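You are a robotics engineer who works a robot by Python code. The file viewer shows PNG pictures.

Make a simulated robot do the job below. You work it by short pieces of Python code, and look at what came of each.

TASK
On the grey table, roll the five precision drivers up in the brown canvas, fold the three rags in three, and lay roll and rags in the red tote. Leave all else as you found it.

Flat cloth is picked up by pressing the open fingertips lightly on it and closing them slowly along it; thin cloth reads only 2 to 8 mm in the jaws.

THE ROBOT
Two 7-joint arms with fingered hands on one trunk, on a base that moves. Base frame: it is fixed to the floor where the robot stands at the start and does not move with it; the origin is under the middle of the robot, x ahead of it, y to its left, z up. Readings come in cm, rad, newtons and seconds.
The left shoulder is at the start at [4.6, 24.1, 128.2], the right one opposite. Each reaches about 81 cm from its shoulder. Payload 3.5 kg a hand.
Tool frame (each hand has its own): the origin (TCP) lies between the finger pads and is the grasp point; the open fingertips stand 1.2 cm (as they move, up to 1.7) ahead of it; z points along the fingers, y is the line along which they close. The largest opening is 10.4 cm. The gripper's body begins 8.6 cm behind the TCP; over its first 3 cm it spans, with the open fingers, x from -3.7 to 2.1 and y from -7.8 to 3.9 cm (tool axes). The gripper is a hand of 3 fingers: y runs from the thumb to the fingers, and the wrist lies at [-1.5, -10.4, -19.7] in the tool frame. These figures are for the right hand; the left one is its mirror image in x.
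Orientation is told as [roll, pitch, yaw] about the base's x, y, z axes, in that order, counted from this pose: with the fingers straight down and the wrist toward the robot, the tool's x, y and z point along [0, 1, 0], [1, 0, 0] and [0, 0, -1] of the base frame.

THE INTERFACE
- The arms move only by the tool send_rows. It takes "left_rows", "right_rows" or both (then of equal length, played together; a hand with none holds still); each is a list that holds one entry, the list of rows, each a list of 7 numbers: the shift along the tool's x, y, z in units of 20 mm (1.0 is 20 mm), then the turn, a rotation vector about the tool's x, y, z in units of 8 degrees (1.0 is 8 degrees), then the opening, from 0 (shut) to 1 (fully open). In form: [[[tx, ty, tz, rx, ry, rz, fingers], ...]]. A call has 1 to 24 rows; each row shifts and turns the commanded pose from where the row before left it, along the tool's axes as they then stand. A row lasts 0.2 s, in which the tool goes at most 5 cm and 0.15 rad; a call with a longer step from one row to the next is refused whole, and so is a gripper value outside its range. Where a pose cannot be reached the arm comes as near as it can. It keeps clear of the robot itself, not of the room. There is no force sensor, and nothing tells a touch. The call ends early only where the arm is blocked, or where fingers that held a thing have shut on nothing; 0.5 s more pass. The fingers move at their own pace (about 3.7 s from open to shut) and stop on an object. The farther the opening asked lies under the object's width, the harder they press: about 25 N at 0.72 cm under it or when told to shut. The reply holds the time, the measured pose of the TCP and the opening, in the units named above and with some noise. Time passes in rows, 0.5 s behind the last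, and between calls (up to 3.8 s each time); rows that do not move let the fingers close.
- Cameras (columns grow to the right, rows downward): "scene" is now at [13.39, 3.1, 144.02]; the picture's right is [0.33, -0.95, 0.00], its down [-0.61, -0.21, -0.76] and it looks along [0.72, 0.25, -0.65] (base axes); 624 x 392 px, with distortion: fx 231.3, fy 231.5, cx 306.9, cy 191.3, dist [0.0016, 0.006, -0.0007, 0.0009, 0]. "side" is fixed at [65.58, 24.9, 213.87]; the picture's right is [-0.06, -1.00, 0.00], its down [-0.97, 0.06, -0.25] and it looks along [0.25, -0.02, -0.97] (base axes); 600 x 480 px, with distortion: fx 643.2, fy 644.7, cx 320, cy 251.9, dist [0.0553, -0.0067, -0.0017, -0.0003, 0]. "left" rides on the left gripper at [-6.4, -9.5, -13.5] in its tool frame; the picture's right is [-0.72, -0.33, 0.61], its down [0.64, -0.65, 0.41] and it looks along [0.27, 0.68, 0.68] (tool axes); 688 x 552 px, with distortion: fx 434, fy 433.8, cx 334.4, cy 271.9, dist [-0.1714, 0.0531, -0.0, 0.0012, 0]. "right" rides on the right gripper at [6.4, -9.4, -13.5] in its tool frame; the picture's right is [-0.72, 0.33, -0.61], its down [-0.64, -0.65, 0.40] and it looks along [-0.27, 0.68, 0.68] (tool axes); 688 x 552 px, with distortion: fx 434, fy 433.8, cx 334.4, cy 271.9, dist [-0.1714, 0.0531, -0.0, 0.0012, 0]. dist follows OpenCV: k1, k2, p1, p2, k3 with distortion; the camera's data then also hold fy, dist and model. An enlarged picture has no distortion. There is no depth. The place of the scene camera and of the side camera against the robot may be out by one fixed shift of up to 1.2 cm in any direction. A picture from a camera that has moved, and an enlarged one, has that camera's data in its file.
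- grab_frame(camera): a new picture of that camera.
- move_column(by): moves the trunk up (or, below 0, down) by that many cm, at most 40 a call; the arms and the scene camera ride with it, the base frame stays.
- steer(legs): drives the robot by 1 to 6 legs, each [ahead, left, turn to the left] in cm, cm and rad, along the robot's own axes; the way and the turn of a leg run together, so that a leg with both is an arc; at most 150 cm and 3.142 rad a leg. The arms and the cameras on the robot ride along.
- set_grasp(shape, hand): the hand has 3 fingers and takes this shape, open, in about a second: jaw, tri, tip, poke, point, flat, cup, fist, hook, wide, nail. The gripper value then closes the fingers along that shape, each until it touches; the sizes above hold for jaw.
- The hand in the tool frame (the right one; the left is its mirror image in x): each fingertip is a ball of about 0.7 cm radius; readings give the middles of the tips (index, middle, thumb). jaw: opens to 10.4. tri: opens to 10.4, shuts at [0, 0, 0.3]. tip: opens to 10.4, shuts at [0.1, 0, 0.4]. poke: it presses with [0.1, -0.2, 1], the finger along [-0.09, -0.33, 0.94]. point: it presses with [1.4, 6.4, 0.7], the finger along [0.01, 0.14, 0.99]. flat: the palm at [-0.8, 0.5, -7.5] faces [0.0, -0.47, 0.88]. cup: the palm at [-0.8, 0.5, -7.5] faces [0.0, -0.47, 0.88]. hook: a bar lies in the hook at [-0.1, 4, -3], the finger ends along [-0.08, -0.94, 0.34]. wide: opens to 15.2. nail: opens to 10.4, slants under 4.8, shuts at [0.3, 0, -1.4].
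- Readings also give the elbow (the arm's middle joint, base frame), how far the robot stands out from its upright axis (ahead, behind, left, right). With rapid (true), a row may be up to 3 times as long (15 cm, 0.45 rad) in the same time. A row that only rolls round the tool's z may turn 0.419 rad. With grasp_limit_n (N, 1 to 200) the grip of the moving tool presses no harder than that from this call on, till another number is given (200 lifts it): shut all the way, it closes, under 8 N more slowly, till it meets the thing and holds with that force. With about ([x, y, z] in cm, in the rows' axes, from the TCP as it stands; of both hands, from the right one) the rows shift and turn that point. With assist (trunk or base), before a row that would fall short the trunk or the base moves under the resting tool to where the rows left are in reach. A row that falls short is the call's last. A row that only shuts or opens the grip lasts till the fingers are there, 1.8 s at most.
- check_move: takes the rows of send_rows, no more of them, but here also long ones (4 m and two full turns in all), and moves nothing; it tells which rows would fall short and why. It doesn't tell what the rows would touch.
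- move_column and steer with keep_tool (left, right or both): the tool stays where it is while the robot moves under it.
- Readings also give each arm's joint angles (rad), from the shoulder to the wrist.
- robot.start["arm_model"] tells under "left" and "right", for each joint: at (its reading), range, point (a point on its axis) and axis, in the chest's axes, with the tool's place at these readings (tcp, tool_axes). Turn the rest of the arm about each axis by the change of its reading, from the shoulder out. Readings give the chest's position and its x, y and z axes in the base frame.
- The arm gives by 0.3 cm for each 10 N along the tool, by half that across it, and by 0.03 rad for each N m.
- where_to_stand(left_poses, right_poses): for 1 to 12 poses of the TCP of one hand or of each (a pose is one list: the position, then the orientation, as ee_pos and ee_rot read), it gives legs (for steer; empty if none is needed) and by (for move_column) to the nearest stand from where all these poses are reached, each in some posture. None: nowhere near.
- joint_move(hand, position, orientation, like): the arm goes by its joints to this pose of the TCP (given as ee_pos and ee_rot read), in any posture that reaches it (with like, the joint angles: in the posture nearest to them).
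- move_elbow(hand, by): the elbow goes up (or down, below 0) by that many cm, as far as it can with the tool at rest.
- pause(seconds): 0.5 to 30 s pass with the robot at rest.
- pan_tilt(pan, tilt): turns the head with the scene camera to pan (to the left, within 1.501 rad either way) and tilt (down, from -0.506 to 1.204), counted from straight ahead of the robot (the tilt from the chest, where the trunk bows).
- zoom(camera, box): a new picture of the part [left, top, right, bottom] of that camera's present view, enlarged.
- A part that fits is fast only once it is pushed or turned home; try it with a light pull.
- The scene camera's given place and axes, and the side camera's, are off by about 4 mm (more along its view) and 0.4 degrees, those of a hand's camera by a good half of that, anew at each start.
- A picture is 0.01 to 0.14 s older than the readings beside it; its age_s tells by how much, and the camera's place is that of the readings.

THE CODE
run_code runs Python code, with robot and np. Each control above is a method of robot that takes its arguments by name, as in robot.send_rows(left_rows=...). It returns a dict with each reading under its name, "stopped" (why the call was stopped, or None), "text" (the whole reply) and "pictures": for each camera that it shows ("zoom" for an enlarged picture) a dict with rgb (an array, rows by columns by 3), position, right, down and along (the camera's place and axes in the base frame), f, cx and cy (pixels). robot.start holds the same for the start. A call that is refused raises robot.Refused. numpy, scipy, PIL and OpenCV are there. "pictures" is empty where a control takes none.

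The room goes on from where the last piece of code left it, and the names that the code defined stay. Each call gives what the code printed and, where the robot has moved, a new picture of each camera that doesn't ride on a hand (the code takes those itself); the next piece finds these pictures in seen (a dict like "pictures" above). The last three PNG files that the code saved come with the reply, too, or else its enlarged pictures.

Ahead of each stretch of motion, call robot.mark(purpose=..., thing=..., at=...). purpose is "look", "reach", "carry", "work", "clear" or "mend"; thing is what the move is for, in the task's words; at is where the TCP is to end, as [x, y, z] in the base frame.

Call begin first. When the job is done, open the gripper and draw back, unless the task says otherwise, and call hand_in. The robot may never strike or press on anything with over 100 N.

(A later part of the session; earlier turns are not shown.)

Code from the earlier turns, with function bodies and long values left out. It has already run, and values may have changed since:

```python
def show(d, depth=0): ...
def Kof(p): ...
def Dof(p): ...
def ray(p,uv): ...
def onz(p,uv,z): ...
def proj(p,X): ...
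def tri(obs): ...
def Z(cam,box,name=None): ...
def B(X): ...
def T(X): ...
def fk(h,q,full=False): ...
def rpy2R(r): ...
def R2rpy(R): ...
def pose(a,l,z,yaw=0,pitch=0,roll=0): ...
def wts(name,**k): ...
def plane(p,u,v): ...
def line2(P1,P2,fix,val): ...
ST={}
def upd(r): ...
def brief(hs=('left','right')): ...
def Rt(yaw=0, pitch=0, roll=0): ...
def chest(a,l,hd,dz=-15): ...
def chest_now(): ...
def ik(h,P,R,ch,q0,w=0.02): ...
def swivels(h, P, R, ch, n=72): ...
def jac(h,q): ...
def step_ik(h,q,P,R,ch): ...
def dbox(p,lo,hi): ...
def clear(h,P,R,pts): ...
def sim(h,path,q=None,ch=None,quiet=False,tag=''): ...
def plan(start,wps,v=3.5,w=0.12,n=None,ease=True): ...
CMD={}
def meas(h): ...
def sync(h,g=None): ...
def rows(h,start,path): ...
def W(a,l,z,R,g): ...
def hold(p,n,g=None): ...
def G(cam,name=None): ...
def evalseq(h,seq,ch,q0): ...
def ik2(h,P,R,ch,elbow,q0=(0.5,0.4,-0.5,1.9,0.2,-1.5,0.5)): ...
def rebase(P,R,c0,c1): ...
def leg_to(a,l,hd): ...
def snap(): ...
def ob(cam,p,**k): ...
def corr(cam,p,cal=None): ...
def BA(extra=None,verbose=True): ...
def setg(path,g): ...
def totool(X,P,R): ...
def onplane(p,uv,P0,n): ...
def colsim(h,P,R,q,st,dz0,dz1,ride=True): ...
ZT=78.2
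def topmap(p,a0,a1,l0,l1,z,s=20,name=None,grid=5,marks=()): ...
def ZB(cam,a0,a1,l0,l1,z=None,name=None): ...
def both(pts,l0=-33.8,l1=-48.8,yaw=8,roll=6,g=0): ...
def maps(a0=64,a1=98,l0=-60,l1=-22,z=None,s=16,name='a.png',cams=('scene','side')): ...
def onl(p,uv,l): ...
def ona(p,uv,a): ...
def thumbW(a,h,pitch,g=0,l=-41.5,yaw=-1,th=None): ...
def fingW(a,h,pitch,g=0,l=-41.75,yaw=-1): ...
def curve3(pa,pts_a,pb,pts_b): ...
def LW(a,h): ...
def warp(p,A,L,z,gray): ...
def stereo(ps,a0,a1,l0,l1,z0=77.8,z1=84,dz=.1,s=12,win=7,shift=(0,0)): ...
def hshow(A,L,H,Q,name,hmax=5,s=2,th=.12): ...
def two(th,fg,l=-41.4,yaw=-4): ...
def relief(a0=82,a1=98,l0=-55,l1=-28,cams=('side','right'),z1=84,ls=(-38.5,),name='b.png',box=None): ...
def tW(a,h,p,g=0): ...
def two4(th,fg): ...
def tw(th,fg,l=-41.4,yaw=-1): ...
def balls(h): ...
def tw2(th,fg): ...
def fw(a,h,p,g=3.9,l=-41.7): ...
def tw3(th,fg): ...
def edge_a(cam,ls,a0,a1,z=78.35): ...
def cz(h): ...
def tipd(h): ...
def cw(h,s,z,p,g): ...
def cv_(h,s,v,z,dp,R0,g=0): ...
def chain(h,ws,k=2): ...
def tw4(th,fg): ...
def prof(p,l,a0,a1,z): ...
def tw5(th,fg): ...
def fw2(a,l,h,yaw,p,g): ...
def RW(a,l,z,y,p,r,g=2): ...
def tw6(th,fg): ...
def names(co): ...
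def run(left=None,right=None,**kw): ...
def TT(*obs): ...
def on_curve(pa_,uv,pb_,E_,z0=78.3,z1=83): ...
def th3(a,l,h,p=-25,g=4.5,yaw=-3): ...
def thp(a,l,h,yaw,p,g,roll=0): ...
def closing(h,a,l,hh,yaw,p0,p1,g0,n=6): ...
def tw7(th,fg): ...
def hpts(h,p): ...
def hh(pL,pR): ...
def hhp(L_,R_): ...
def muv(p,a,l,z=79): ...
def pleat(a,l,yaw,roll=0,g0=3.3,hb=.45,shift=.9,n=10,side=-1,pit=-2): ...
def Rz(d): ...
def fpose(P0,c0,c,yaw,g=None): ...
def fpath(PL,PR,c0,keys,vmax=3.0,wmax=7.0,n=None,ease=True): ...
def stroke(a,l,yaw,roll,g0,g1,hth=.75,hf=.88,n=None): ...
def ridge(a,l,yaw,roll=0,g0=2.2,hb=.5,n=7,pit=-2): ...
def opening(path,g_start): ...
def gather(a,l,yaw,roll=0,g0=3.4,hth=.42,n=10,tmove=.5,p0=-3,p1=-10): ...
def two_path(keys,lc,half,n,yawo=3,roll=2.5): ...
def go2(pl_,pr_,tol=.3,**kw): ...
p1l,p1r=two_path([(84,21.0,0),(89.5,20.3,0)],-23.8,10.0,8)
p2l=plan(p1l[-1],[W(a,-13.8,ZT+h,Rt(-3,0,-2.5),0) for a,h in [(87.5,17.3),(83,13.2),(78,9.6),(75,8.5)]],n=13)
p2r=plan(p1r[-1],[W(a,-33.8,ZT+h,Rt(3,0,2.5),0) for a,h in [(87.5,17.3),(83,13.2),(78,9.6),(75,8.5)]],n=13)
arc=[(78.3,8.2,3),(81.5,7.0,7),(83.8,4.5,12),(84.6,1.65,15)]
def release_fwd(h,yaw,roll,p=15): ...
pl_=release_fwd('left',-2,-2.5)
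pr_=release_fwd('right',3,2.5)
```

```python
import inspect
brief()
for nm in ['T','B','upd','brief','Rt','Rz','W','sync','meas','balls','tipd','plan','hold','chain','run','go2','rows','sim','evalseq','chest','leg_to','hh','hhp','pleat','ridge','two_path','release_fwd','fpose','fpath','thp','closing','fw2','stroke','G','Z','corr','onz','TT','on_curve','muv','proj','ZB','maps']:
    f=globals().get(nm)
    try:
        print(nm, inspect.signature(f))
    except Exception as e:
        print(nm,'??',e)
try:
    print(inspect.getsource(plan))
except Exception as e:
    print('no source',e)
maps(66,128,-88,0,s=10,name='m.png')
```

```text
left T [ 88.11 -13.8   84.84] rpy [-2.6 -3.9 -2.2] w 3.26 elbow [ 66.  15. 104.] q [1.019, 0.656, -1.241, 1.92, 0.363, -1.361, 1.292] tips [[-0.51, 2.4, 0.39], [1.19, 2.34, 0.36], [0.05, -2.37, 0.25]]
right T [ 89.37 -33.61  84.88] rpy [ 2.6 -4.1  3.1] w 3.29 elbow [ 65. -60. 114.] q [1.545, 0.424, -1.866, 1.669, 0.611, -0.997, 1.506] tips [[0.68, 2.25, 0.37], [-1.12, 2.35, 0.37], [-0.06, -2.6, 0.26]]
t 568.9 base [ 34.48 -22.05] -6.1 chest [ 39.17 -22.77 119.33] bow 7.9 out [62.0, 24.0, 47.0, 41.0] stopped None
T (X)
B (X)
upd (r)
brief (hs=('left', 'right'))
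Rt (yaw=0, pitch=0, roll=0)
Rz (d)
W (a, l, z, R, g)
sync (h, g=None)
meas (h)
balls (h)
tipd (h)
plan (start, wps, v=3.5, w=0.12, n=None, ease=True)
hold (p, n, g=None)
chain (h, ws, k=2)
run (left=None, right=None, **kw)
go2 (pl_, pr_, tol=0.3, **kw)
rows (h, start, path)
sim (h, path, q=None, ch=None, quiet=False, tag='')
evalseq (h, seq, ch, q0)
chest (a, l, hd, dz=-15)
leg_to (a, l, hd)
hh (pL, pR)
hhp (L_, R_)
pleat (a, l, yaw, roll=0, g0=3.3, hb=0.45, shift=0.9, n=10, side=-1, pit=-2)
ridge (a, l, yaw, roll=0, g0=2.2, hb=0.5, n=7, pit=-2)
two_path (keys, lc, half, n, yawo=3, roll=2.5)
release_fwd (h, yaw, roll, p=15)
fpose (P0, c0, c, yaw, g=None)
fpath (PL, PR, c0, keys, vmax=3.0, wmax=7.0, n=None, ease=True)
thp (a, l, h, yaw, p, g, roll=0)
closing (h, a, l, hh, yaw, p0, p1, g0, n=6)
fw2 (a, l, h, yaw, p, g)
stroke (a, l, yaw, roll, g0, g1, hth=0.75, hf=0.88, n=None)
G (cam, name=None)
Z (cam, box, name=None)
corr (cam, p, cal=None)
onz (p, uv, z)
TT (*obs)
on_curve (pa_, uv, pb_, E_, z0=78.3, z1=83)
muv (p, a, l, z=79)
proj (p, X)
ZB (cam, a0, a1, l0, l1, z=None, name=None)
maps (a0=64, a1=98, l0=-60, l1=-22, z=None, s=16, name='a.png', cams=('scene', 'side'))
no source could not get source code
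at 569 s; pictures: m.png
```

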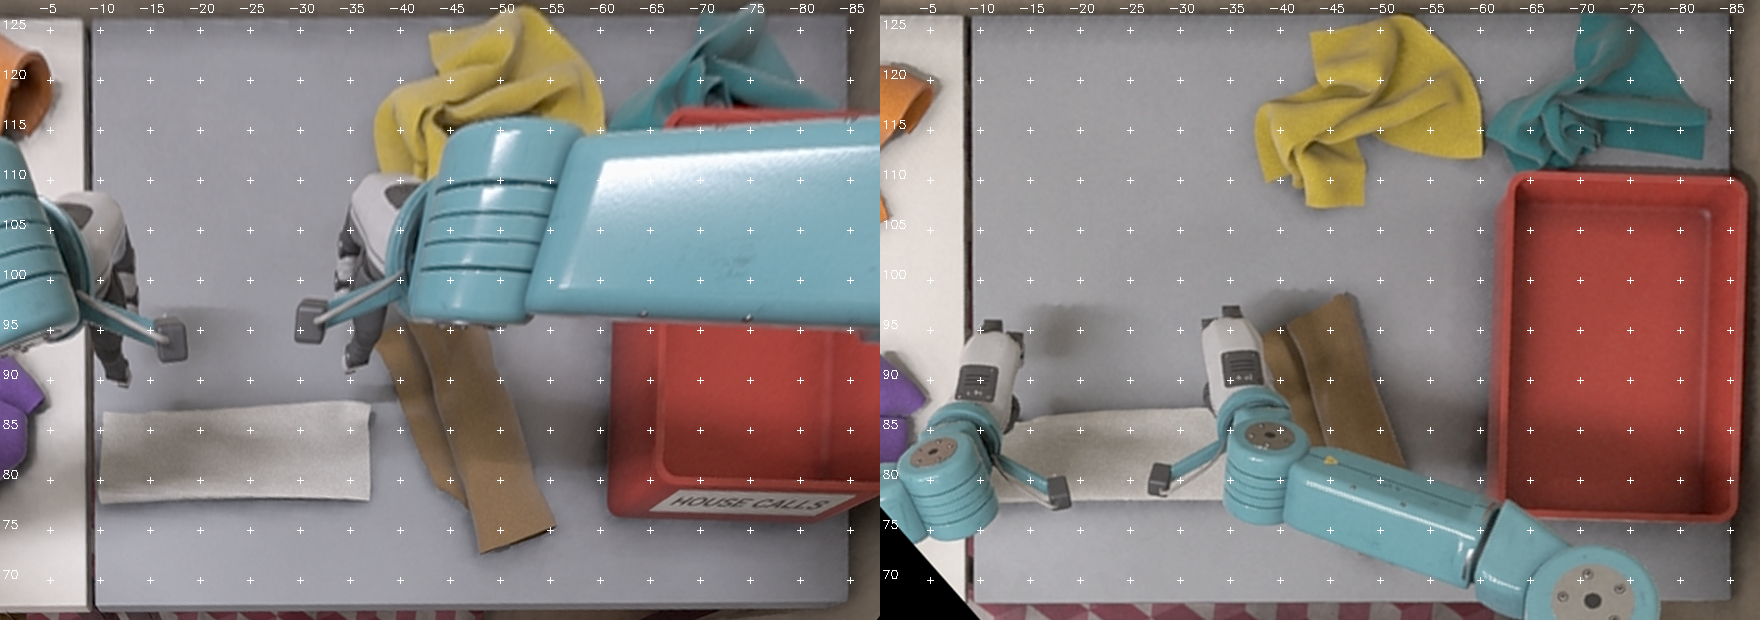

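```python
import dis
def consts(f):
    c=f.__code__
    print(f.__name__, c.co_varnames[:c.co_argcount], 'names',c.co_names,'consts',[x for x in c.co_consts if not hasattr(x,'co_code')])
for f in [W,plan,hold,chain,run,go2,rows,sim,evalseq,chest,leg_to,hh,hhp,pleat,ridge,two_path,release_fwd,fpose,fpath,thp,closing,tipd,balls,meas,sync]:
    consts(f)
print(CMD['left'])
P,cl=pleat(100,-20,0)
print(P); print(len(cl)); print(cl[-1])
ZB('side',103,128,-86,-34,name='a.png')
```

```text
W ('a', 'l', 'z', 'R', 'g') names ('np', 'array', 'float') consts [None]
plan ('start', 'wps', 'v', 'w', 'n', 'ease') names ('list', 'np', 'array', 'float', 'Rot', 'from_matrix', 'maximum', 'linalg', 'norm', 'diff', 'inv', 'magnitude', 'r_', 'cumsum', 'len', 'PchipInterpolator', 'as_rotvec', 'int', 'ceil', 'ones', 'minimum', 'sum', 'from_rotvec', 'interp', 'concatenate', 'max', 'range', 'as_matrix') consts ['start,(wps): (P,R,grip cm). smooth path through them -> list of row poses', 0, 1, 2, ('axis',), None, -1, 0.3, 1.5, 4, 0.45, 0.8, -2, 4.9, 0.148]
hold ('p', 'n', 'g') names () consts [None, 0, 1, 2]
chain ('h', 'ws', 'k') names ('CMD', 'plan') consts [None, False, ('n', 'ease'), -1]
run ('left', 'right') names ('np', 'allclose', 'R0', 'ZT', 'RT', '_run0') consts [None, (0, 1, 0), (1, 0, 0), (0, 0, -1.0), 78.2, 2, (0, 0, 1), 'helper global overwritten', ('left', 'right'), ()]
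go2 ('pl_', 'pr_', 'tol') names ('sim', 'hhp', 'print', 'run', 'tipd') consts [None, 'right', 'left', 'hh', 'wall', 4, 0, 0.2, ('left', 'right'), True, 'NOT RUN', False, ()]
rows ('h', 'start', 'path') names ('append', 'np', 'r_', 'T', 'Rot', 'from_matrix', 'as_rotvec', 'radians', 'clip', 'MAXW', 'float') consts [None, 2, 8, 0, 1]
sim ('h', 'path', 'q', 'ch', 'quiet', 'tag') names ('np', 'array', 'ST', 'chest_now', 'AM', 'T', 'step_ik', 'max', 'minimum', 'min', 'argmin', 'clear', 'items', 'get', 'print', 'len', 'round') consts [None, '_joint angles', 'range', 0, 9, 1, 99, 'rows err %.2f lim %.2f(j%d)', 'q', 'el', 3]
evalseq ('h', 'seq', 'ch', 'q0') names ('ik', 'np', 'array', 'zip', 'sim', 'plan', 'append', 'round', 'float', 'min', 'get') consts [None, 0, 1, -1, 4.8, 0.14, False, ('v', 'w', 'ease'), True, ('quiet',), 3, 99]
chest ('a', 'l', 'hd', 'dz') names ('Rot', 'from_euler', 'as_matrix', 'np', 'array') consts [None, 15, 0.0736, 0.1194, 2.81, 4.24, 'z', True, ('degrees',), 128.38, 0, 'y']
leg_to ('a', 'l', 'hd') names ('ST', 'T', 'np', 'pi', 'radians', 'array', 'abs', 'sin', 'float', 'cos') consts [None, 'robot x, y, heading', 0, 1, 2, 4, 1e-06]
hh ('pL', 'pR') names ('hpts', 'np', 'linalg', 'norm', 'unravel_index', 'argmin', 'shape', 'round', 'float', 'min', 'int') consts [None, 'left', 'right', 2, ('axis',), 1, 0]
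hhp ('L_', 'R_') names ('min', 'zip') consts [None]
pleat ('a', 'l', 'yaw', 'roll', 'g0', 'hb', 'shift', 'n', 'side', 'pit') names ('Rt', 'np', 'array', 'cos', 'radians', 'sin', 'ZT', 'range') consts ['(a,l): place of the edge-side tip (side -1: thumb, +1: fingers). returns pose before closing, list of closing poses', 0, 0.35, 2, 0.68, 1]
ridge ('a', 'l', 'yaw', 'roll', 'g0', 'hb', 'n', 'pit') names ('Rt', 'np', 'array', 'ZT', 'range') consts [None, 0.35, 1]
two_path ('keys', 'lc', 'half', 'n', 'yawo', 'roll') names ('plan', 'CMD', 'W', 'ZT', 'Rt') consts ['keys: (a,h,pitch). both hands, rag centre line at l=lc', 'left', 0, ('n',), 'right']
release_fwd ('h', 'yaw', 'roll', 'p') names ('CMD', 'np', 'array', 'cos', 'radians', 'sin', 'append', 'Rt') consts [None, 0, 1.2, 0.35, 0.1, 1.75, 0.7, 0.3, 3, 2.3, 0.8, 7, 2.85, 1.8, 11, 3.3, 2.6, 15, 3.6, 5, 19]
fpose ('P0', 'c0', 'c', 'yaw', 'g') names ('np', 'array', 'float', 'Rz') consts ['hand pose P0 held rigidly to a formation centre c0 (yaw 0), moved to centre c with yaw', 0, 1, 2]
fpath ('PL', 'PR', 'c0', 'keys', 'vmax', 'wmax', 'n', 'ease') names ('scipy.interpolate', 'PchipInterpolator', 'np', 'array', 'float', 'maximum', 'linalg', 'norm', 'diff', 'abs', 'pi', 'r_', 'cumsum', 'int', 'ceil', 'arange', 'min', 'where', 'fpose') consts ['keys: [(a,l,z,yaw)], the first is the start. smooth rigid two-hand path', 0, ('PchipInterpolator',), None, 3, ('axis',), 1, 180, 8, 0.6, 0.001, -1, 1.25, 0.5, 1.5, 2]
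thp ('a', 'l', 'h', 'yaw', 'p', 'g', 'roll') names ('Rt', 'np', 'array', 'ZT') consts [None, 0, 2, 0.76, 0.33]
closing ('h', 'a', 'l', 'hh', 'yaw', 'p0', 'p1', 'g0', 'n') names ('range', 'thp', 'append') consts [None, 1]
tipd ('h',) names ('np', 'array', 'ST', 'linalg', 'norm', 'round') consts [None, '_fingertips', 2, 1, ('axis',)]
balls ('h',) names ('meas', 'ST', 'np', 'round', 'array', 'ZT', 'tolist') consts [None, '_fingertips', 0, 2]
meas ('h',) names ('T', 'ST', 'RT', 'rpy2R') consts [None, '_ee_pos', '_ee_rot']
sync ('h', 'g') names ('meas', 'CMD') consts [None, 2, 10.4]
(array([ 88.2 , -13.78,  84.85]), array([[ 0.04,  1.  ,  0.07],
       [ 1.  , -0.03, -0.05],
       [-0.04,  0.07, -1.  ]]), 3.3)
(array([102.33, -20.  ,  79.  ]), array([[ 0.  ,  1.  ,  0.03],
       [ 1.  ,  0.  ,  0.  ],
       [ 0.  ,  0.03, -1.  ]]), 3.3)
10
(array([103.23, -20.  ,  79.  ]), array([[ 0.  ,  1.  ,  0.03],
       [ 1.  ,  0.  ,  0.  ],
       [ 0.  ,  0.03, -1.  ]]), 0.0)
at 569 s; pictures: a.png
```

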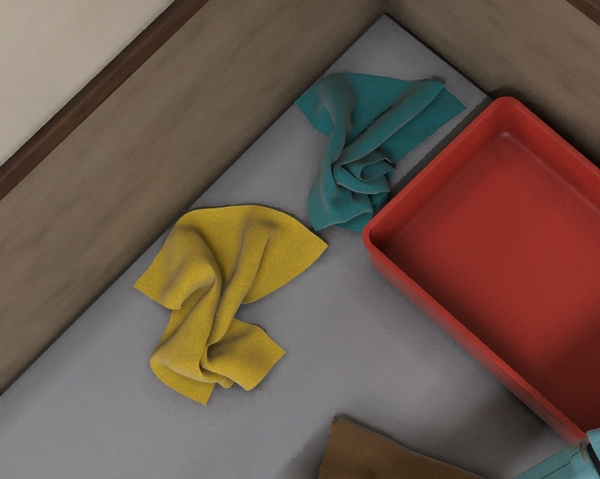

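```python
from PIL import Image
p=ZB('side',105,127,-62,-36,name='a.png')
im=Image.open('a.png'); im.resize((im.width*2,im.height*2),Image.LANCZOS).save('a.png')
p2=ZB('side',108,127,-84,-59,name='b.png')
im=Image.open('b.png'); im.resize((im.width*2,im.height*2),Image.LANCZOS).save('b.png')
maps(102,128,-86,-34,s=22,name='m.png',cams=('side',))
```

```text
at 569 s; pictures: a.png, b.png, m.png
```

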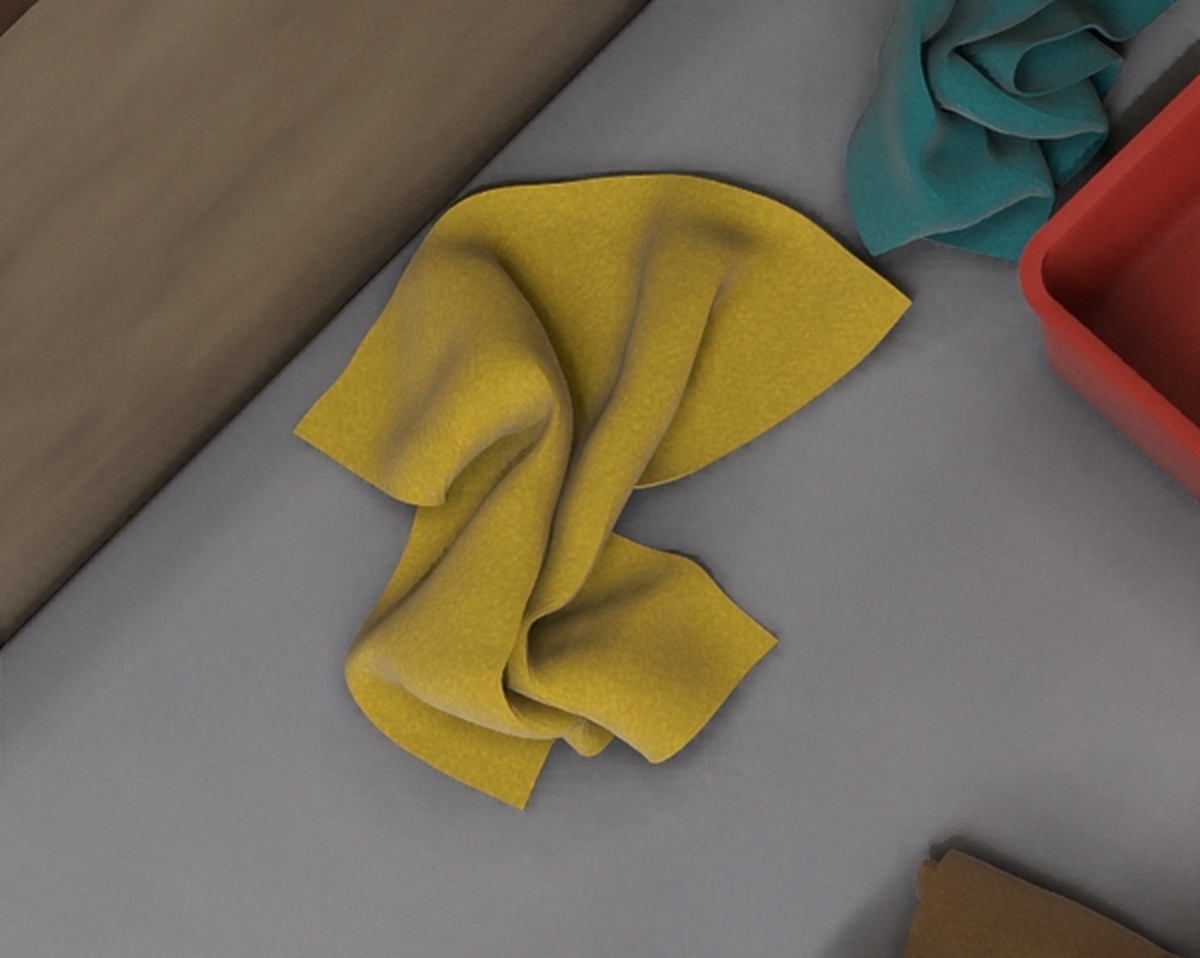

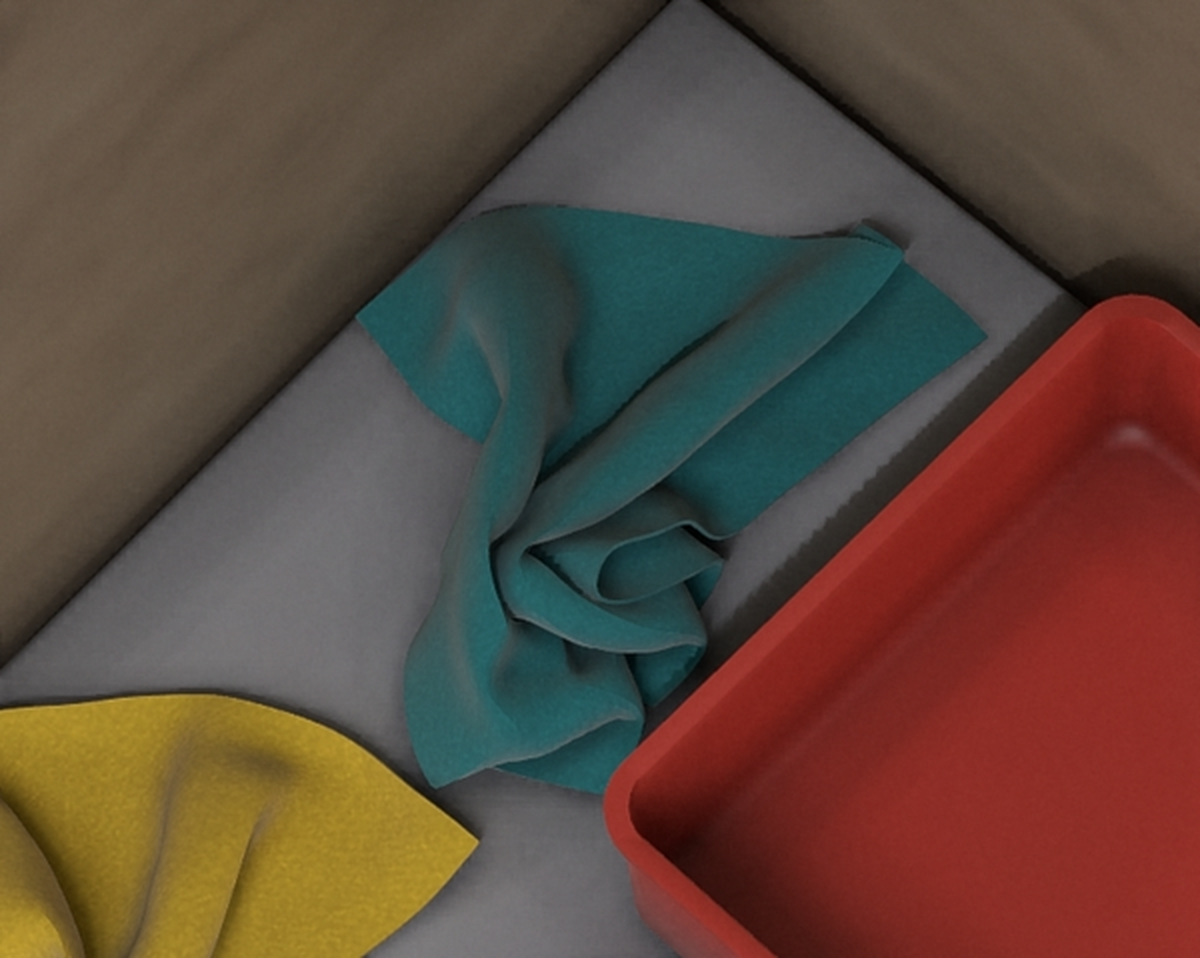

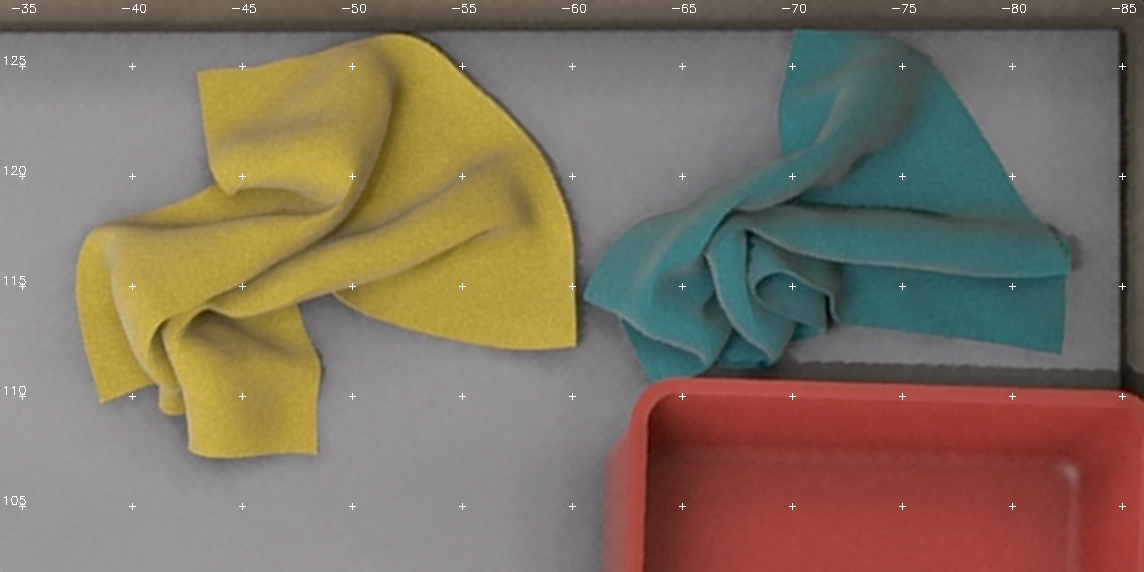

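```python
qL=np.array(ST['left_joint angles']); qR=np.array(ST['right_joint angles'])
def seqs():
    R_=[CMD['right'],W(104,-44,85,Rt(5,-2,3),3.3),W(110.7,-46.3,79,Rt(5,-2,3),3.3),W(106,-53,82,Rt(5,-2,3),0),W(106,-53,82,Rt(5,-2,3),0),W(110,-36,96,Rt(3,-10,3),0),W(92,-35,80,Rt(3,-2,3),0),W(108,-34,79,Rt(3,-2,2.5),3.3),W(101,-34,99,Rt(3,-2,2.5),0),W(83.5,-34,86.7,Rt(3,0,2.5),0),W(97,-34,80,Rt(3,15,2.5),0)]
    L_=[CMD['left'],W(100,-25,85,Rt(-2,-2,-3),3.3),W(106,-30,85,Rt(-2,-2,-3),3.3),W(112,-39,85,Rt(0,-2,-3),3.3),W(112,-39,79,Rt(0,-2,-3),3.3),W(110,-14,96,Rt(-3,-10,-3),0),W(92,-13,80,Rt(-3,-2,-3),0),W(108,-14,79,Rt(-3,-2,-2.5),3.3),W(101,-14,99,Rt(-3,-2,-2.5),0),W(83.5,-14,86.7,Rt(-3,0,-2.5),0),W(97,-14,80,Rt(-3,15,-2.5),0)]
    return L_,R_
L_,R_=seqs()
for (a,l,hd) in [(48,-25,-6),(49,-28,-8),(49,-30,-10),(50,-32,-8),(48,-28,-14)]:
    for dz in (-9,-14):
        ch=chest(a,l,hd,dz)
        try:
            print((a,l,hd,dz),'\n  L',evalseq('left',L_,ch,qL),'\n  R',evalseq('right',R_,ch,qR))
        except Exception as e:
            print('err',e)
```

```text
-64.69, 107.93],
       [ 82.65, -58.63, 108.56],
       [ 80.64, -63.24, 120.15],
       [ 81.27, -63.08, 111.13],
       [ 81.88, -61.35, 109.83]]))
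(49, -28, -8, -9) 
  L ([0.0, 0.0, 0.0, 0.0, 0.0, 0.0, 0.0, 0.0, 4.2, 0.5], {'wall': 37.9, 'back': 17.6, 'table': 11.7, 'tote': 14.8}, array([[ 86.36,   8.97, 120.44],
       [ 89.39,  -0.34, 121.87],
       [ 89.85,  -5.21, 120.95],
       [ 88.23, -14.88, 116.81],
       [ 86.79, -16.63, 112.11],
       [ 84.34,   9.67, 128.32],
       [ 85.17,  10.98, 117.44],
       [ 87.92,   5.59, 118.84],
       [ 81.1 ,  11.  , 133.02],
       [ 87.71,   5.23, 123.52],
       [ 87.34,   6.45, 122.72]])) 
  R ([0.0, 0.0, 0.0, 0.0, 0.0, 0.0, 0.0, 0.0, 0.0, 0.0], {'wall': 6.7, 'back': 18.7, 'table': 11.7, 'tote': 8.4}, array([[ 79.88, -63.65, 110.49],
       [ 78.28, -68.8 , 114.64],
       [ 79.85, -64.36, 111.36],
       [ 75.79, -72.07, 114.13],
       [ 75.79, -72.07, 114.13],
       [ 81.68, -62.35, 119.07],
       [ 79.46, -64.02, 109.69],
       [ 81.64, -56.95, 110.36],
       [ 81.2 , -63.17, 122.45],
       [ 81.2 , -62.55, 114.19],
       [ 81.76, -59.95, 113.15]]))
(49, -28, -8, -14) 
  L ([1.2, 0.0, 0.0, 0.0, 0.0, 0.0, 0.0, 0.0, 7.0, 3.6], {'wall': 37.9, 'back': 17.6, 'table': 11.7, 'tote': 14.8}, array([[ 87.53,   6.66, 122.29],
       [ 89.57,  -1.64, 123.36],
       [ 90.18,  -6.09, 122.13],
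       [ 89.64, -14.6 , 117.62],
       [ 89.43, -15.85, 113.32],
       [ 83.41,   8.95, 128.5 ],
       [ 85.99,  11.54, 116.55],
       [ 88.45,   6.74, 118.09],
       [ 79.36,  11.17, 131.52],
       [ 87.04,   1.84, 127.69],
       [ 87.18,   8.02, 121.24]])) 
  R ([0.0, 0.0, 0.0, 0.0, 0.0, 0.0, 0.0, 0.0, 0.0, 0.0], {'wall': 4.6, 'back': 18.7, 'table': 11.7, 'tote': 8.4}, array([[ 82.05, -63.83, 108.4 ],
       [ 78.98, -70.46, 111.65],
       [ 80.51, -67.22, 108.53],
       [ 75.78, -74.19, 110.98],
       [ 75.78, -74.19, 110.98],
       [ 82.67, -63.43, 116.35],
       [ 81.39, -64.88, 107.37],
       [ 83.33, -59.32, 108.01],
       [ 82.07, -63.73, 119.7 ],
       [ 83.11, -62.32, 112.56],
       [ 83.17, -61.58, 110.59]]))
(49, -30, -10, -9) 
  L ([0.0, 0.0, 0.0, 0.0, 0.0, 0.0, 0.0, 0.0, 5.3, 1.5], {'wall': 37.9, 'back': 17.6, 'table': 11.7, 'tote': 14.8}, array([[ 84.74,  10.45, 119.29],
       [ 89.57,   0.37, 120.95],
       [ 90.53,  -4.68, 120.44],
       [ 89.89, -14.35, 117.42],
       [ 88.89, -15.97, 113.07],
       [ 83.63,  10.25, 126.84],
       [ 83.63,  11.73, 116.84],
       [ 87.54,   5.87, 118.44],
       [ 80.32,  12.02, 130.78],
       [ 85.82,   8.65, 121.92],
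       [ 86.79,   6.98, 122.11]])) 
  R ([0.0, 0.0, 0.0, 0.0, 0.0, 0.0, 0.0, 0.0, 0.0, 0.0], {'wall': 6.1, 'back': 18.7, 'table': 11.7, 'tote': 8.4}, array([[ 79.69, -63.71, 110.3 ],
       [ 78.38, -69.1 , 114.16],
       [ 79.58, -64.48, 110.76],
       [ 75.96, -72.73, 113.55],
       [ 75.96, -72.73, 113.55],
       [ 81.44, -62.29, 118.65],
       [ 79.26, -64.12, 109.41],
       [ 80.85, -56.63, 109.85],
       [ 81.06, -63.19, 121.97],
       [ 80.91, -62.68, 114.03],
       [ 81.19, -60.  , 112.49]]))
(49, -30, -10, -14) 
  L ([2.5, 0.0, 0.0, 0.0, 0.0, 0.0, 0.0, 0.0, 8.0, 4.5], {'wall': 37.9, 'back': 17.6, 'table': 11.7, 'tote': 14.8}, array([[ 85.4 ,  10.17, 120.  ],
       [ 90.08,  -0.28, 121.76],
       [ 91.11,  -5.04, 121.06],
       [ 91.2 , -13.98, 117.84],
       [ 91.15, -15.27, 113.72],
       [ 82.87,  10.  , 126.47],
       [ 83.81,  12.93, 115.22],
       [ 87.78,   7.4 , 117.17],
       [ 78.98,  12.66, 128.23],
       [ 85.71,   7.88, 123.93],
       [ 86.31,   8.89, 120.08]])) 
  R ([0.0, 0.0, 0.0, 0.0, 0.0, 0.0, 0.0, 0.0, 0.0, 0.0], {'wall': 3.9, 'back': 18.7, 'table': 11.7, 'tote': 8.4}, array([[ 81.88, -63.88, 108.25],
       [ 79.27, -70.77, 111.24],
       [ 80.48, -67.47, 108.02],
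       [ 76.19, -74.89, 110.48],
       [ 76.19, -74.89, 110.48],
       [ 82.53, -63.39, 116.01],
       [ 81.28, -64.95, 107.14],
       [ 82.77, -59.16, 107.56],
       [ 82.02, -63.74, 119.29],
       [ 82.79, -62.48, 112.39],
       [ 82.76, -61.64, 109.99]]))
(50, -32, -8, -9) 
  L ([0.0, 0.0, 0.0, 0.0, 0.0, 0.0, 0.0, 0.0, 5.9, 2.1], {'wall': 37.9, 'back': 17.6, 'table': 11.7, 'tote': 14.8}, array([[ 82.75,  11.48, 118.89],
       [ 89.2 ,   0.73, 120.46],
       [ 90.52,  -4.45, 120.1 ],
       [ 90.46, -14.14, 117.53],
       [ 89.63, -15.72, 113.29],
       [ 82.84,  10.08, 126.32],
       [ 82.02,  12.09, 116.56],
       [ 86.9 ,   5.83, 118.16],
       [ 79.31,  11.96, 130.07],
       [ 82.75,  11.39, 121.11],
       [ 86.09,   6.93, 121.96]])) 
  R ([0.0, 0.0, 0.0, 0.0, 0.0, 0.0, 0.0, 0.0, 0.0, 0.0], {'wall': 4.1, 'back': 18.7, 'table': 11.7, 'tote': 8.4}, array([[ 81.96, -63.56, 109.8 ],
       [ 80.47, -70.49, 113.91],
       [ 81.34, -66.66, 110.76],
       [ 77.73, -74.7 , 113.43],
       [ 77.73, -74.7 , 113.43],
       [ 83.46, -63.52, 118.52],
       [ 81.48, -64.34, 108.99],
       [ 82.72, -58.07, 109.77],
       [ 83.27, -63.89, 121.64],
       [ 83.22, -62.05, 113.43],
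       [ 83.13, -60.95, 112.17]]))
(50, -32, -8, -14) 
  L ([3.0, 0.0, 0.0, 0.0, 0.0, 0.2, 0.0, 0.0, 8.7, 5.1], {'wall': 37.9, 'back': 17.6, 'table': 11.7, 'tote': 14.8}, array([[ 82.65,  12.24, 118.81],
       [ 89.83,  -0.1 , 121.55],
       [ 91.15,  -5.  , 121.02],
       [ 91.66, -14.  , 118.17],
       [ 91.72, -15.26, 114.06],
       [ 82.14,   9.64, 126.25],
       [ 82.05,  13.3 , 114.88],
       [ 87.11,   7.3 , 116.92],
       [ 78.01,  12.44, 127.59],
       [ 82.59,  11.43, 121.78],
       [ 85.42,   8.97, 119.68]])) 
  R ([0.0, 0.0, 0.0, 0.0, 0.0, 0.0, 0.0, 0.0, 0.0, 0.0], {'wall': 2.1, 'back': 18.7, 'table': 11.7, 'tote': 8.4}, array([[ 84.24, -63.49, 107.76],
       [ 81.47, -72.01, 111.01],
       [ 82.32, -69.33, 107.95],
       [ 78.06, -76.7 , 110.36],
       [ 78.06, -76.7 , 110.36],
       [ 84.61, -64.49, 115.91],
       [ 83.64, -64.94, 106.75],
       [ 84.7 , -60.34, 107.47],
       [ 84.28, -64.32, 119.06],
       [ 85.19, -61.57, 111.91],
       [ 84.81, -62.41, 109.71]]))
(48, -28, -14, -9) 
  L ([0.0, 0.0, 0.0, 0.0, 0.0, 0.0, 0.0, 0.0, 5.6, 1.9], {'wall': 37.9, 'back': 17.6, 'table': 11.7, 'tote': 14.8}, array([[ 86.7 ,   9.5 , 119.23],
       [ 90.43,   0.21, 121.11],
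       [ 91.15,  -4.68, 120.59],
       [ 90.17, -14.23, 117.46],
       [ 89.1 , -15.86, 113.08],
       [ 84.6 ,  10.87, 126.74],
       [ 85.35,  11.38, 116.94],
       [ 88.5 ,   6.12, 118.66],
       [ 81.53,  12.68, 130.42],
       [ 88.34,   6.08, 122.3 ],
       [ 87.71,   7.46, 121.9 ]])) 
  R ([0.0, 0.0, 0.0, 0.0, 0.0, 0.0, 0.0, 0.0, 0.0, 0.0], {'wall': 8.8, 'back': 18.7, 'table': 11.7, 'tote': 8.4}, array([[ 76.48, -63.63, 110.81],
       [ 75.77, -67.03, 114.24],
       [ 77.18, -61.01, 110.25],
       [ 73.82, -69.97, 113.37],
       [ 73.82, -69.97, 113.37],
       [ 78.73, -60.28, 118.64],
       [ 76.2 , -63.55, 109.85],
       [ 78.08, -54.1 , 109.68],
       [ 78.11, -61.95, 122.25],
       [ 77.54, -63.22, 114.82],
       [ 78.43, -58.42, 112.65]]))
(48, -28, -14, -14) 
  L ([2.5, 0.0, 0.0, 0.0, 0.0, 0.2, 0.0, 0.0, 8.1, 4.6], {'wall': 37.9, 'back': 17.6, 'table': 11.7, 'tote': 14.8}, array([[ 87.61,   8.65, 120.29],
       [ 90.86,  -0.38, 121.83],
       [ 91.69,  -4.99, 121.11],
       [ 91.51, -13.83, 117.82],
       [ 91.41, -15.14, 113.71],
       [ 83.8 ,  10.78, 126.14],
       [ 85.43,  12.76, 115.06],
       [ 88.63,   7.9 , 117.07],
       [ 80.38,  13.67, 127.17],
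       [ 88.04,   5.02, 124.78],
       [ 87.23,   9.47, 119.7 ]])) 
  R ([0.0, 0.0, 0.0, 0.0, 0.0, 0.0, 0.0, 0.0, 0.0, 0.0], {'wall': 6.4, 'back': 18.7, 'table': 11.7, 'tote': 8.4}, array([[ 78.53, -64.1 , 108.74],
       [ 76.58, -68.91, 111.32],
       [ 78.11, -64.64, 107.78],
       [ 74.  , -72.41, 110.35],
       [ 74.  , -72.41, 110.35],
       [ 79.78, -61.58, 115.97],
       [ 78.05, -64.67, 107.55],
       [ 80.01, -57.17, 107.47],
       [ 79.02, -62.65, 119.42],
       [ 79.25, -63.41, 112.94],
       [ 79.9 , -60.34, 110.11]]))
at 569 s; pictures: none, as the robot has not moved
```

```python
def ev(h,seq,a,l,hd,dz=-9,q0=None):
    if q0 is None: q0=np.array(ST[h+'_joint angles'])
    e=evalseq(h,seq,chest(a,l,hd,dz),q0)
    return e[0],e[1]
for (a,l,hd) in [(43,-24,-6),(44,-26,-8),(45,-24,-4),(45,-22,-6),(42,-26,-10),(46,-22,0)]:
    print((a,l,hd),'\n  L',ev('left',L_,a,l,hd)[0],'\n  R',ev('right',R_,a,l,hd))
```

```text
(43, -24, -6) 
  L [0.0, 0.0, 2.7, 4.1, 9.6, 17.3, 14.7, 13.4, 22.9, 19.8] 
  R ([0.0, 0.0, 0.0, 0.0, 0.0, 0.0, 0.0, 0.0, 0.0, 0.0], {'wall': 12.8, 'back': 18.7, 'table': 11.7, 'tote': 8.4})
(44, -26, -8) 
  L [0.0, 0.0, 0.5, 1.9, 0.0, 0.0, 0.0, 0.0, 0.4, 0.0] 
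  R ([0.0, 0.0, 0.0, 0.0, 0.0, 0.0, 0.0, 0.0, 0.0, 0.0], {'wall': 11.3, 'back': 18.7, 'table': 11.7, 'tote': 8.4})
(45, -24, -4) 
  L [0.0, 0.0, 2.2, 3.6, 0.9, 0.0, 0.0, 0.0, 0.0, 0.0] 
  R ([0.0, 0.0, 0.0, 0.0, 0.0, 0.0, 0.0, 0.0, 0.0, 0.0], {'wall': 10.9, 'back': 18.7, 'table': 11.7, 'tote': 8.4})
(45, -22, -6) 
  L [0.0, 0.0, 2.5, 3.9, 1.2, 0.0, 0.0, 0.0, 0.0, 0.0] 
  R ([0.0, 0.0, 0.0, 0.0, 0.0, 0.0, 0.0, 0.0, 0.0, 0.0], {'wall': 12.7, 'back': 18.7, 'table': 11.7, 'tote': 8.4})
(42, -26, -10) 
  L [0.0, 0.0, 1.1, 2.6, 0.0, 0.0, 0.0, 0.0, 0.0, 0.0] 
  R ([0.0, 0.3, 3.6, 3.6, 4.6, 12.0, 9.3, 8.2, 18.4, 15.0], {'wall': 14.4, 'back': 18.7, 'table': 11.7, 'tote': 8.4})
(46, -22, 0) 
  L [0.0, 0.0, 4.5, 5.8, 2.9, 0.0, 0.0, 0.0, 0.0, 0.0] 
  R ([0.0, 0.0, 0.0, 0.0, 0.0, 0.0, 0.0, 0.0, 0.0, 0.0], {'wall': 10.9, 'back': 18.7, 'table': 11.7, 'tote': 8.4})
at 569 s; pictures: none, as the robot has not moved
```

```python
L_[3]=W(112,-39,83,Rt(-5,-8,-3),3.3); L_[4]=W(112.3,-38.8,79,Rt(-3,-3,-3),3.3)
for (a,l,hd) in [(45,-28,-10),(45,-28,-8),(46,-27,-9),(44.5,-29,-9),(45.5,-29,-8)]:
    print((a,l,hd),'\n  L',ev('left',L_,a,l,hd)[0],'\n  R',ev('right',R_,a,l,hd))
print(leg_to(45,-28,-9))
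```

```text
(45, -28, -10) 
  L [0.0, 0.0, 0.0, 0.0, 0.0, 0.0, 0.0, 0.0, 2.2, 0.0] 
  R ([0.0, 0.0, 0.0, 0.0, 0.0, 0.0, 0.0, 0.0, 0.0, 0.0], {'wall': 9.9, 'back': 18.7, 'table': 11.7, 'tote': 8.4})
(45, -28, -8) 
  L [0.0, 0.0, 0.0, 0.2, 12.0, 19.6, 17.1, 15.8, 25.7, 22.3] 
  R ([0.0, 0.0, 0.0, 0.0, 0.0, 0.0, 0.0, 0.0, 0.0, 0.0], {'wall': 9.3, 'back': 18.7, 'table': 11.7, 'tote': 8.4})
(46, -27, -9) 
  L [0.0, 0.0, 0.0, 0.0, 0.0, 0.0, 0.0, 0.0, 2.3, 0.0] 
  R ([0.0, 0.0, 0.0, 0.0, 0.0, 0.0, 0.0, 0.0, 0.0, 0.0], {'wall': 9.5, 'back': 18.7, 'table': 11.7, 'tote': 8.4})
(44.5, -29, -9) 
  L [0.0, 0.0, 0.0, 0.0, 0.0, 0.0, 0.0, 0.0, 1.8, 0.0] 
  R ([0.0, 0.0, 0.0, 0.0, 0.0, 0.0, 0.0, 0.0, 0.0, 0.0], {'wall': 9.4, 'back': 18.7, 'table': 11.7, 'tote': 8.4})
(45.5, -29, -8) 
  L [0.0, 0.0, 0.0, 0.0, 0.0, 0.0, 0.0, 0.0, 2.1, 0.0] 
  R ([0.0, 0.0, 0.0, 0.0, 0.0, 0.0, 0.0, 0.0, 0.0, 0.0], {'wall': 8.4, 'back': 18.7, 'table': 11.7, 'tote': 8.4})
[11.213402355205904, -4.5192349357144055, -0.050681469282041425]
at 569 s; pictures: none, as the robot has not moved
```

```python
robot.mark(purpose='reach',thing='yellow rag',at=B([110.7,-46.3,79]).tolist())
r=robot.steer(legs=[leg_to(46,-27.5,-9)]); upd(r); sync('left',3.3); sync('right',3.3); brief()
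pr=G('right','a.png'); pl=G('left','b.png')
maps(86,128,-70,-8,s=14,name='m.png')
```

```text
left T [ 99.99 -21.94  84.81] rpy [-2.6 -3.8 -5.1] w 3.29 elbow [ 79.   8. 104.] q [1.019, 0.654, -1.241, 1.918, 0.365, -1.361, 1.29] tips [[-0.51, 2.4, 0.39], [1.19, 2.34, 0.36], [0.05, -2.37, 0.25]]
right T [100.2  -41.78  84.81] rpy [ 2.6 -4.   0.1] w 3.29 elbow [ 75. -67. 114.] q [1.545, 0.424, -1.866, 1.667, 0.613, -0.997, 1.504] tips [[0.68, 2.25, 0.37], [-1.12, 2.35, 0.37], [-0.06, -2.6, 0.26]]
t 570.4 base [ 46.13 -27.48] -9.1 chest [ 50.67 -28.35 119.33] bow 7.9 out [62.0, 24.0, 47.0, 41.0] stopped None
at 570 s; pictures: scene, side, a.png, b.png, m.png
```

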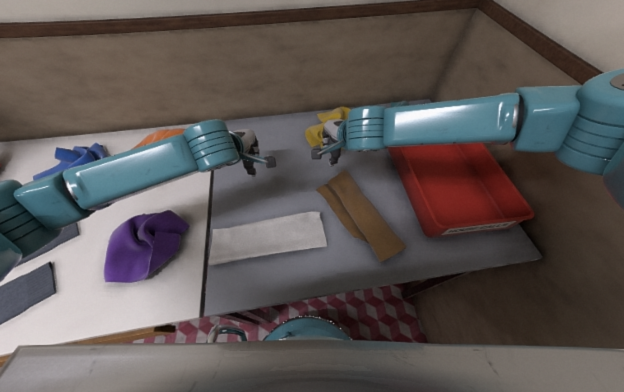

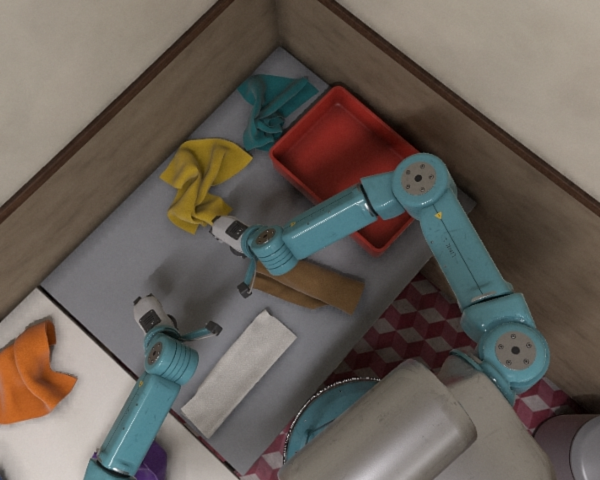

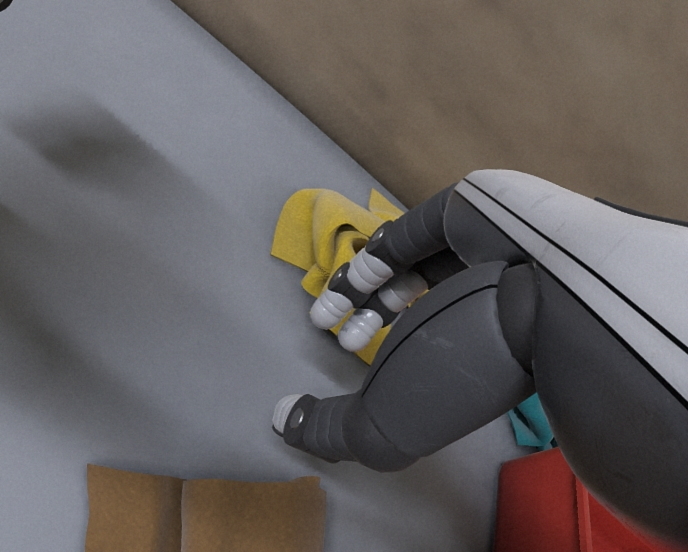

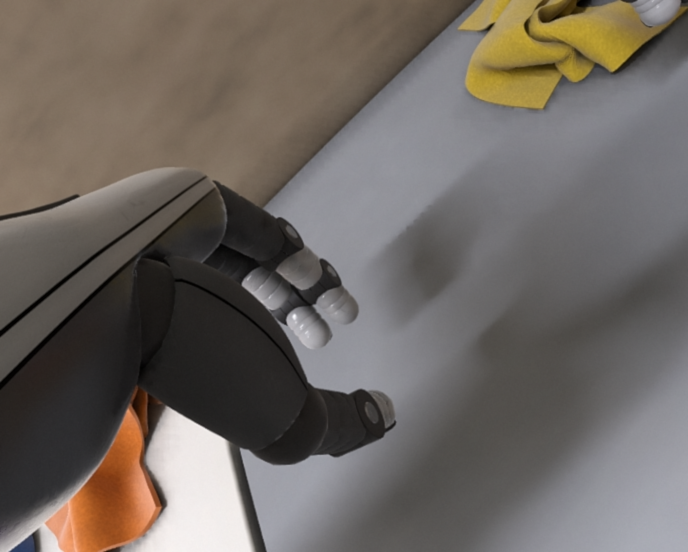

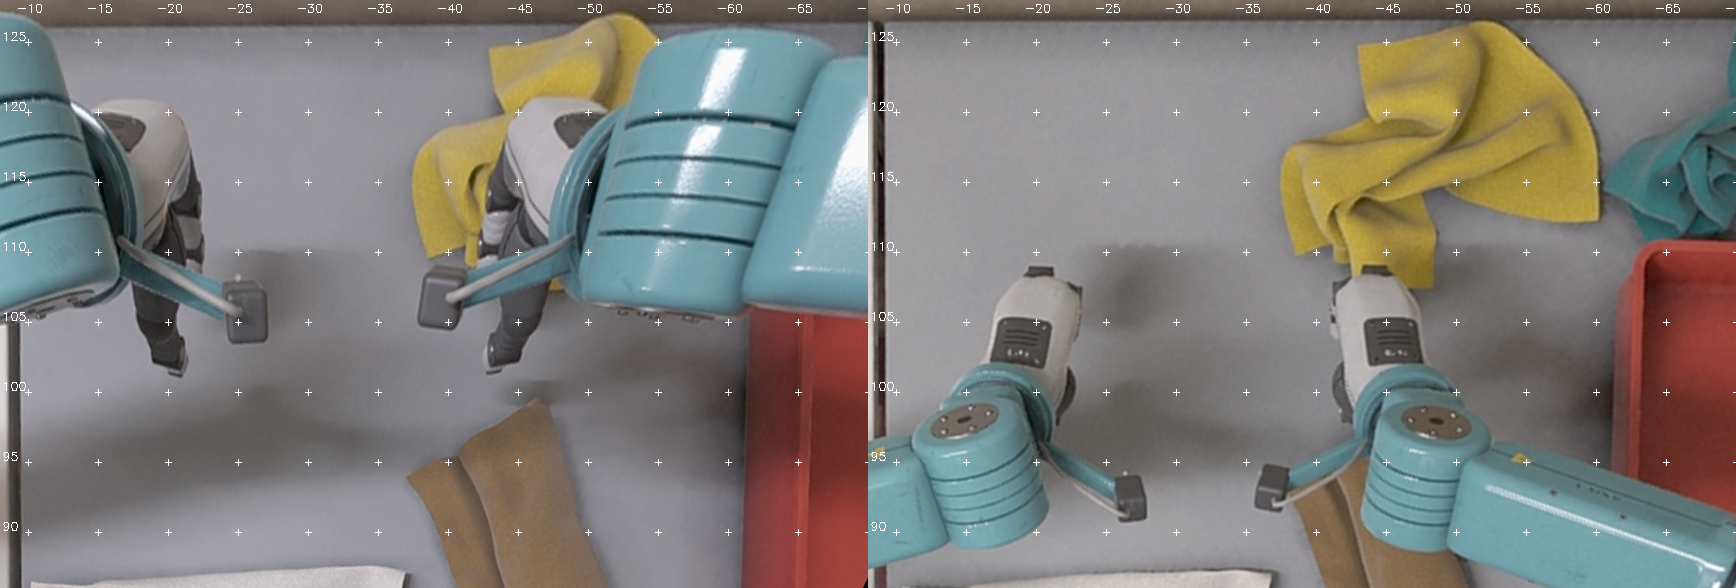

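```python
P,cl=pleat(107.95,-46.3,0,3)
print(P[0])
robot.mark(purpose='reach',thing='yellow rag',at=B(P[0]).tolist())
up=(P[0]+[-0.6,0,3.0],P[1],3.3)
pr_=plan(CMD['right'],[up,(P[0]+[0,0,0.8],P[1],3.3),P],v=2.2)
pl_=plan(CMD['left'],[W(108,-25.5,83.5,Rt(-5,-3,-3),3.3)],n=len(pr_))
Q=cl[-1]
pr_=pr_+cl+hold(Q,1)+plan(Q,[(Q[0]+[-0.8,-0.6,1.6],Q[1],0)],n=3)
pl_=pl_+hold(pl_[-1],len(pr_)-len(pl_))
print(len(pr_))
go2(pl_,pr_,grasp_limit_n=8); brief(); print(tipd('right'),balls('right'))
pl=G('left','b.png'); pr=G('right','a.png')
```

```text
[110.28 -46.3   79.  ]
22
 right 22 rows err 0.02 lim 0.57(j2) {'wall': 12.3, 'back': 18.4, 'table': 11.7, 'tote': 10.4} q [ 1.48  0.24 -1.88  0.96  1.   -0.62  1.01] el [ 77. -61. 111.]
 left 22 rows err 0.02 lim 0.62(j4) {'wall': 52.3, 'back': 21.7, 'table': 16.1, 'tote': 29.7} q [ 1.12  0.45 -1.23  1.48  0.44 -1.18  1.15] el [ 82.   2. 104.]
hh (5.3, 8, 8)
left at [107.99 -25.46  83.53] err [-0.01  0.04  0.03] rot [-0.  -0.3 -0.1] w 3.29
right at [110.41 -46.89  80.63] err [0.03 0.01 0.03] rot [-0.2 -0.2  0.1] w 0.7
[4.8  4.85] [1.46 1.96]
left T [107.99 -25.46  83.53] rpy [-3.  -3.3 -5.1] w 3.29 elbow [ 82.   2. 104.] q [1.103, 0.445, -1.213, 1.48, 0.428, -1.189, 1.136] tips [[-0.51, 2.4, 0.39], [1.19, 2.34, 0.36], [0.05, -2.37, 0.25]]
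right T [110.41 -46.89  80.63] rpy [ 2.8 -2.2  0.1] w 0.7 elbow [ 77. -61. 111.] q [1.477, 0.236, -1.881, 0.965, 0.991, -0.618, 1.014] tips [[0.57, 0.69, 0.3], [-1.12, 0.81, 0.29], [0.14, -0.68, 0.06]]
t 576.6 base [ 46.   -27.26] -9.2 chest [ 50.67 -28.34 119.33] bow 7.9 out [72.0, 24.0, 42.0, 36.0] stopped None
[1.46 1.96] [[111.11, -46.3, 2.18], [111.24, -47.99, 2.12], [109.74, -46.75, 2.35]]
at 577 s; pictures: scene, side, b.png, a.png
```

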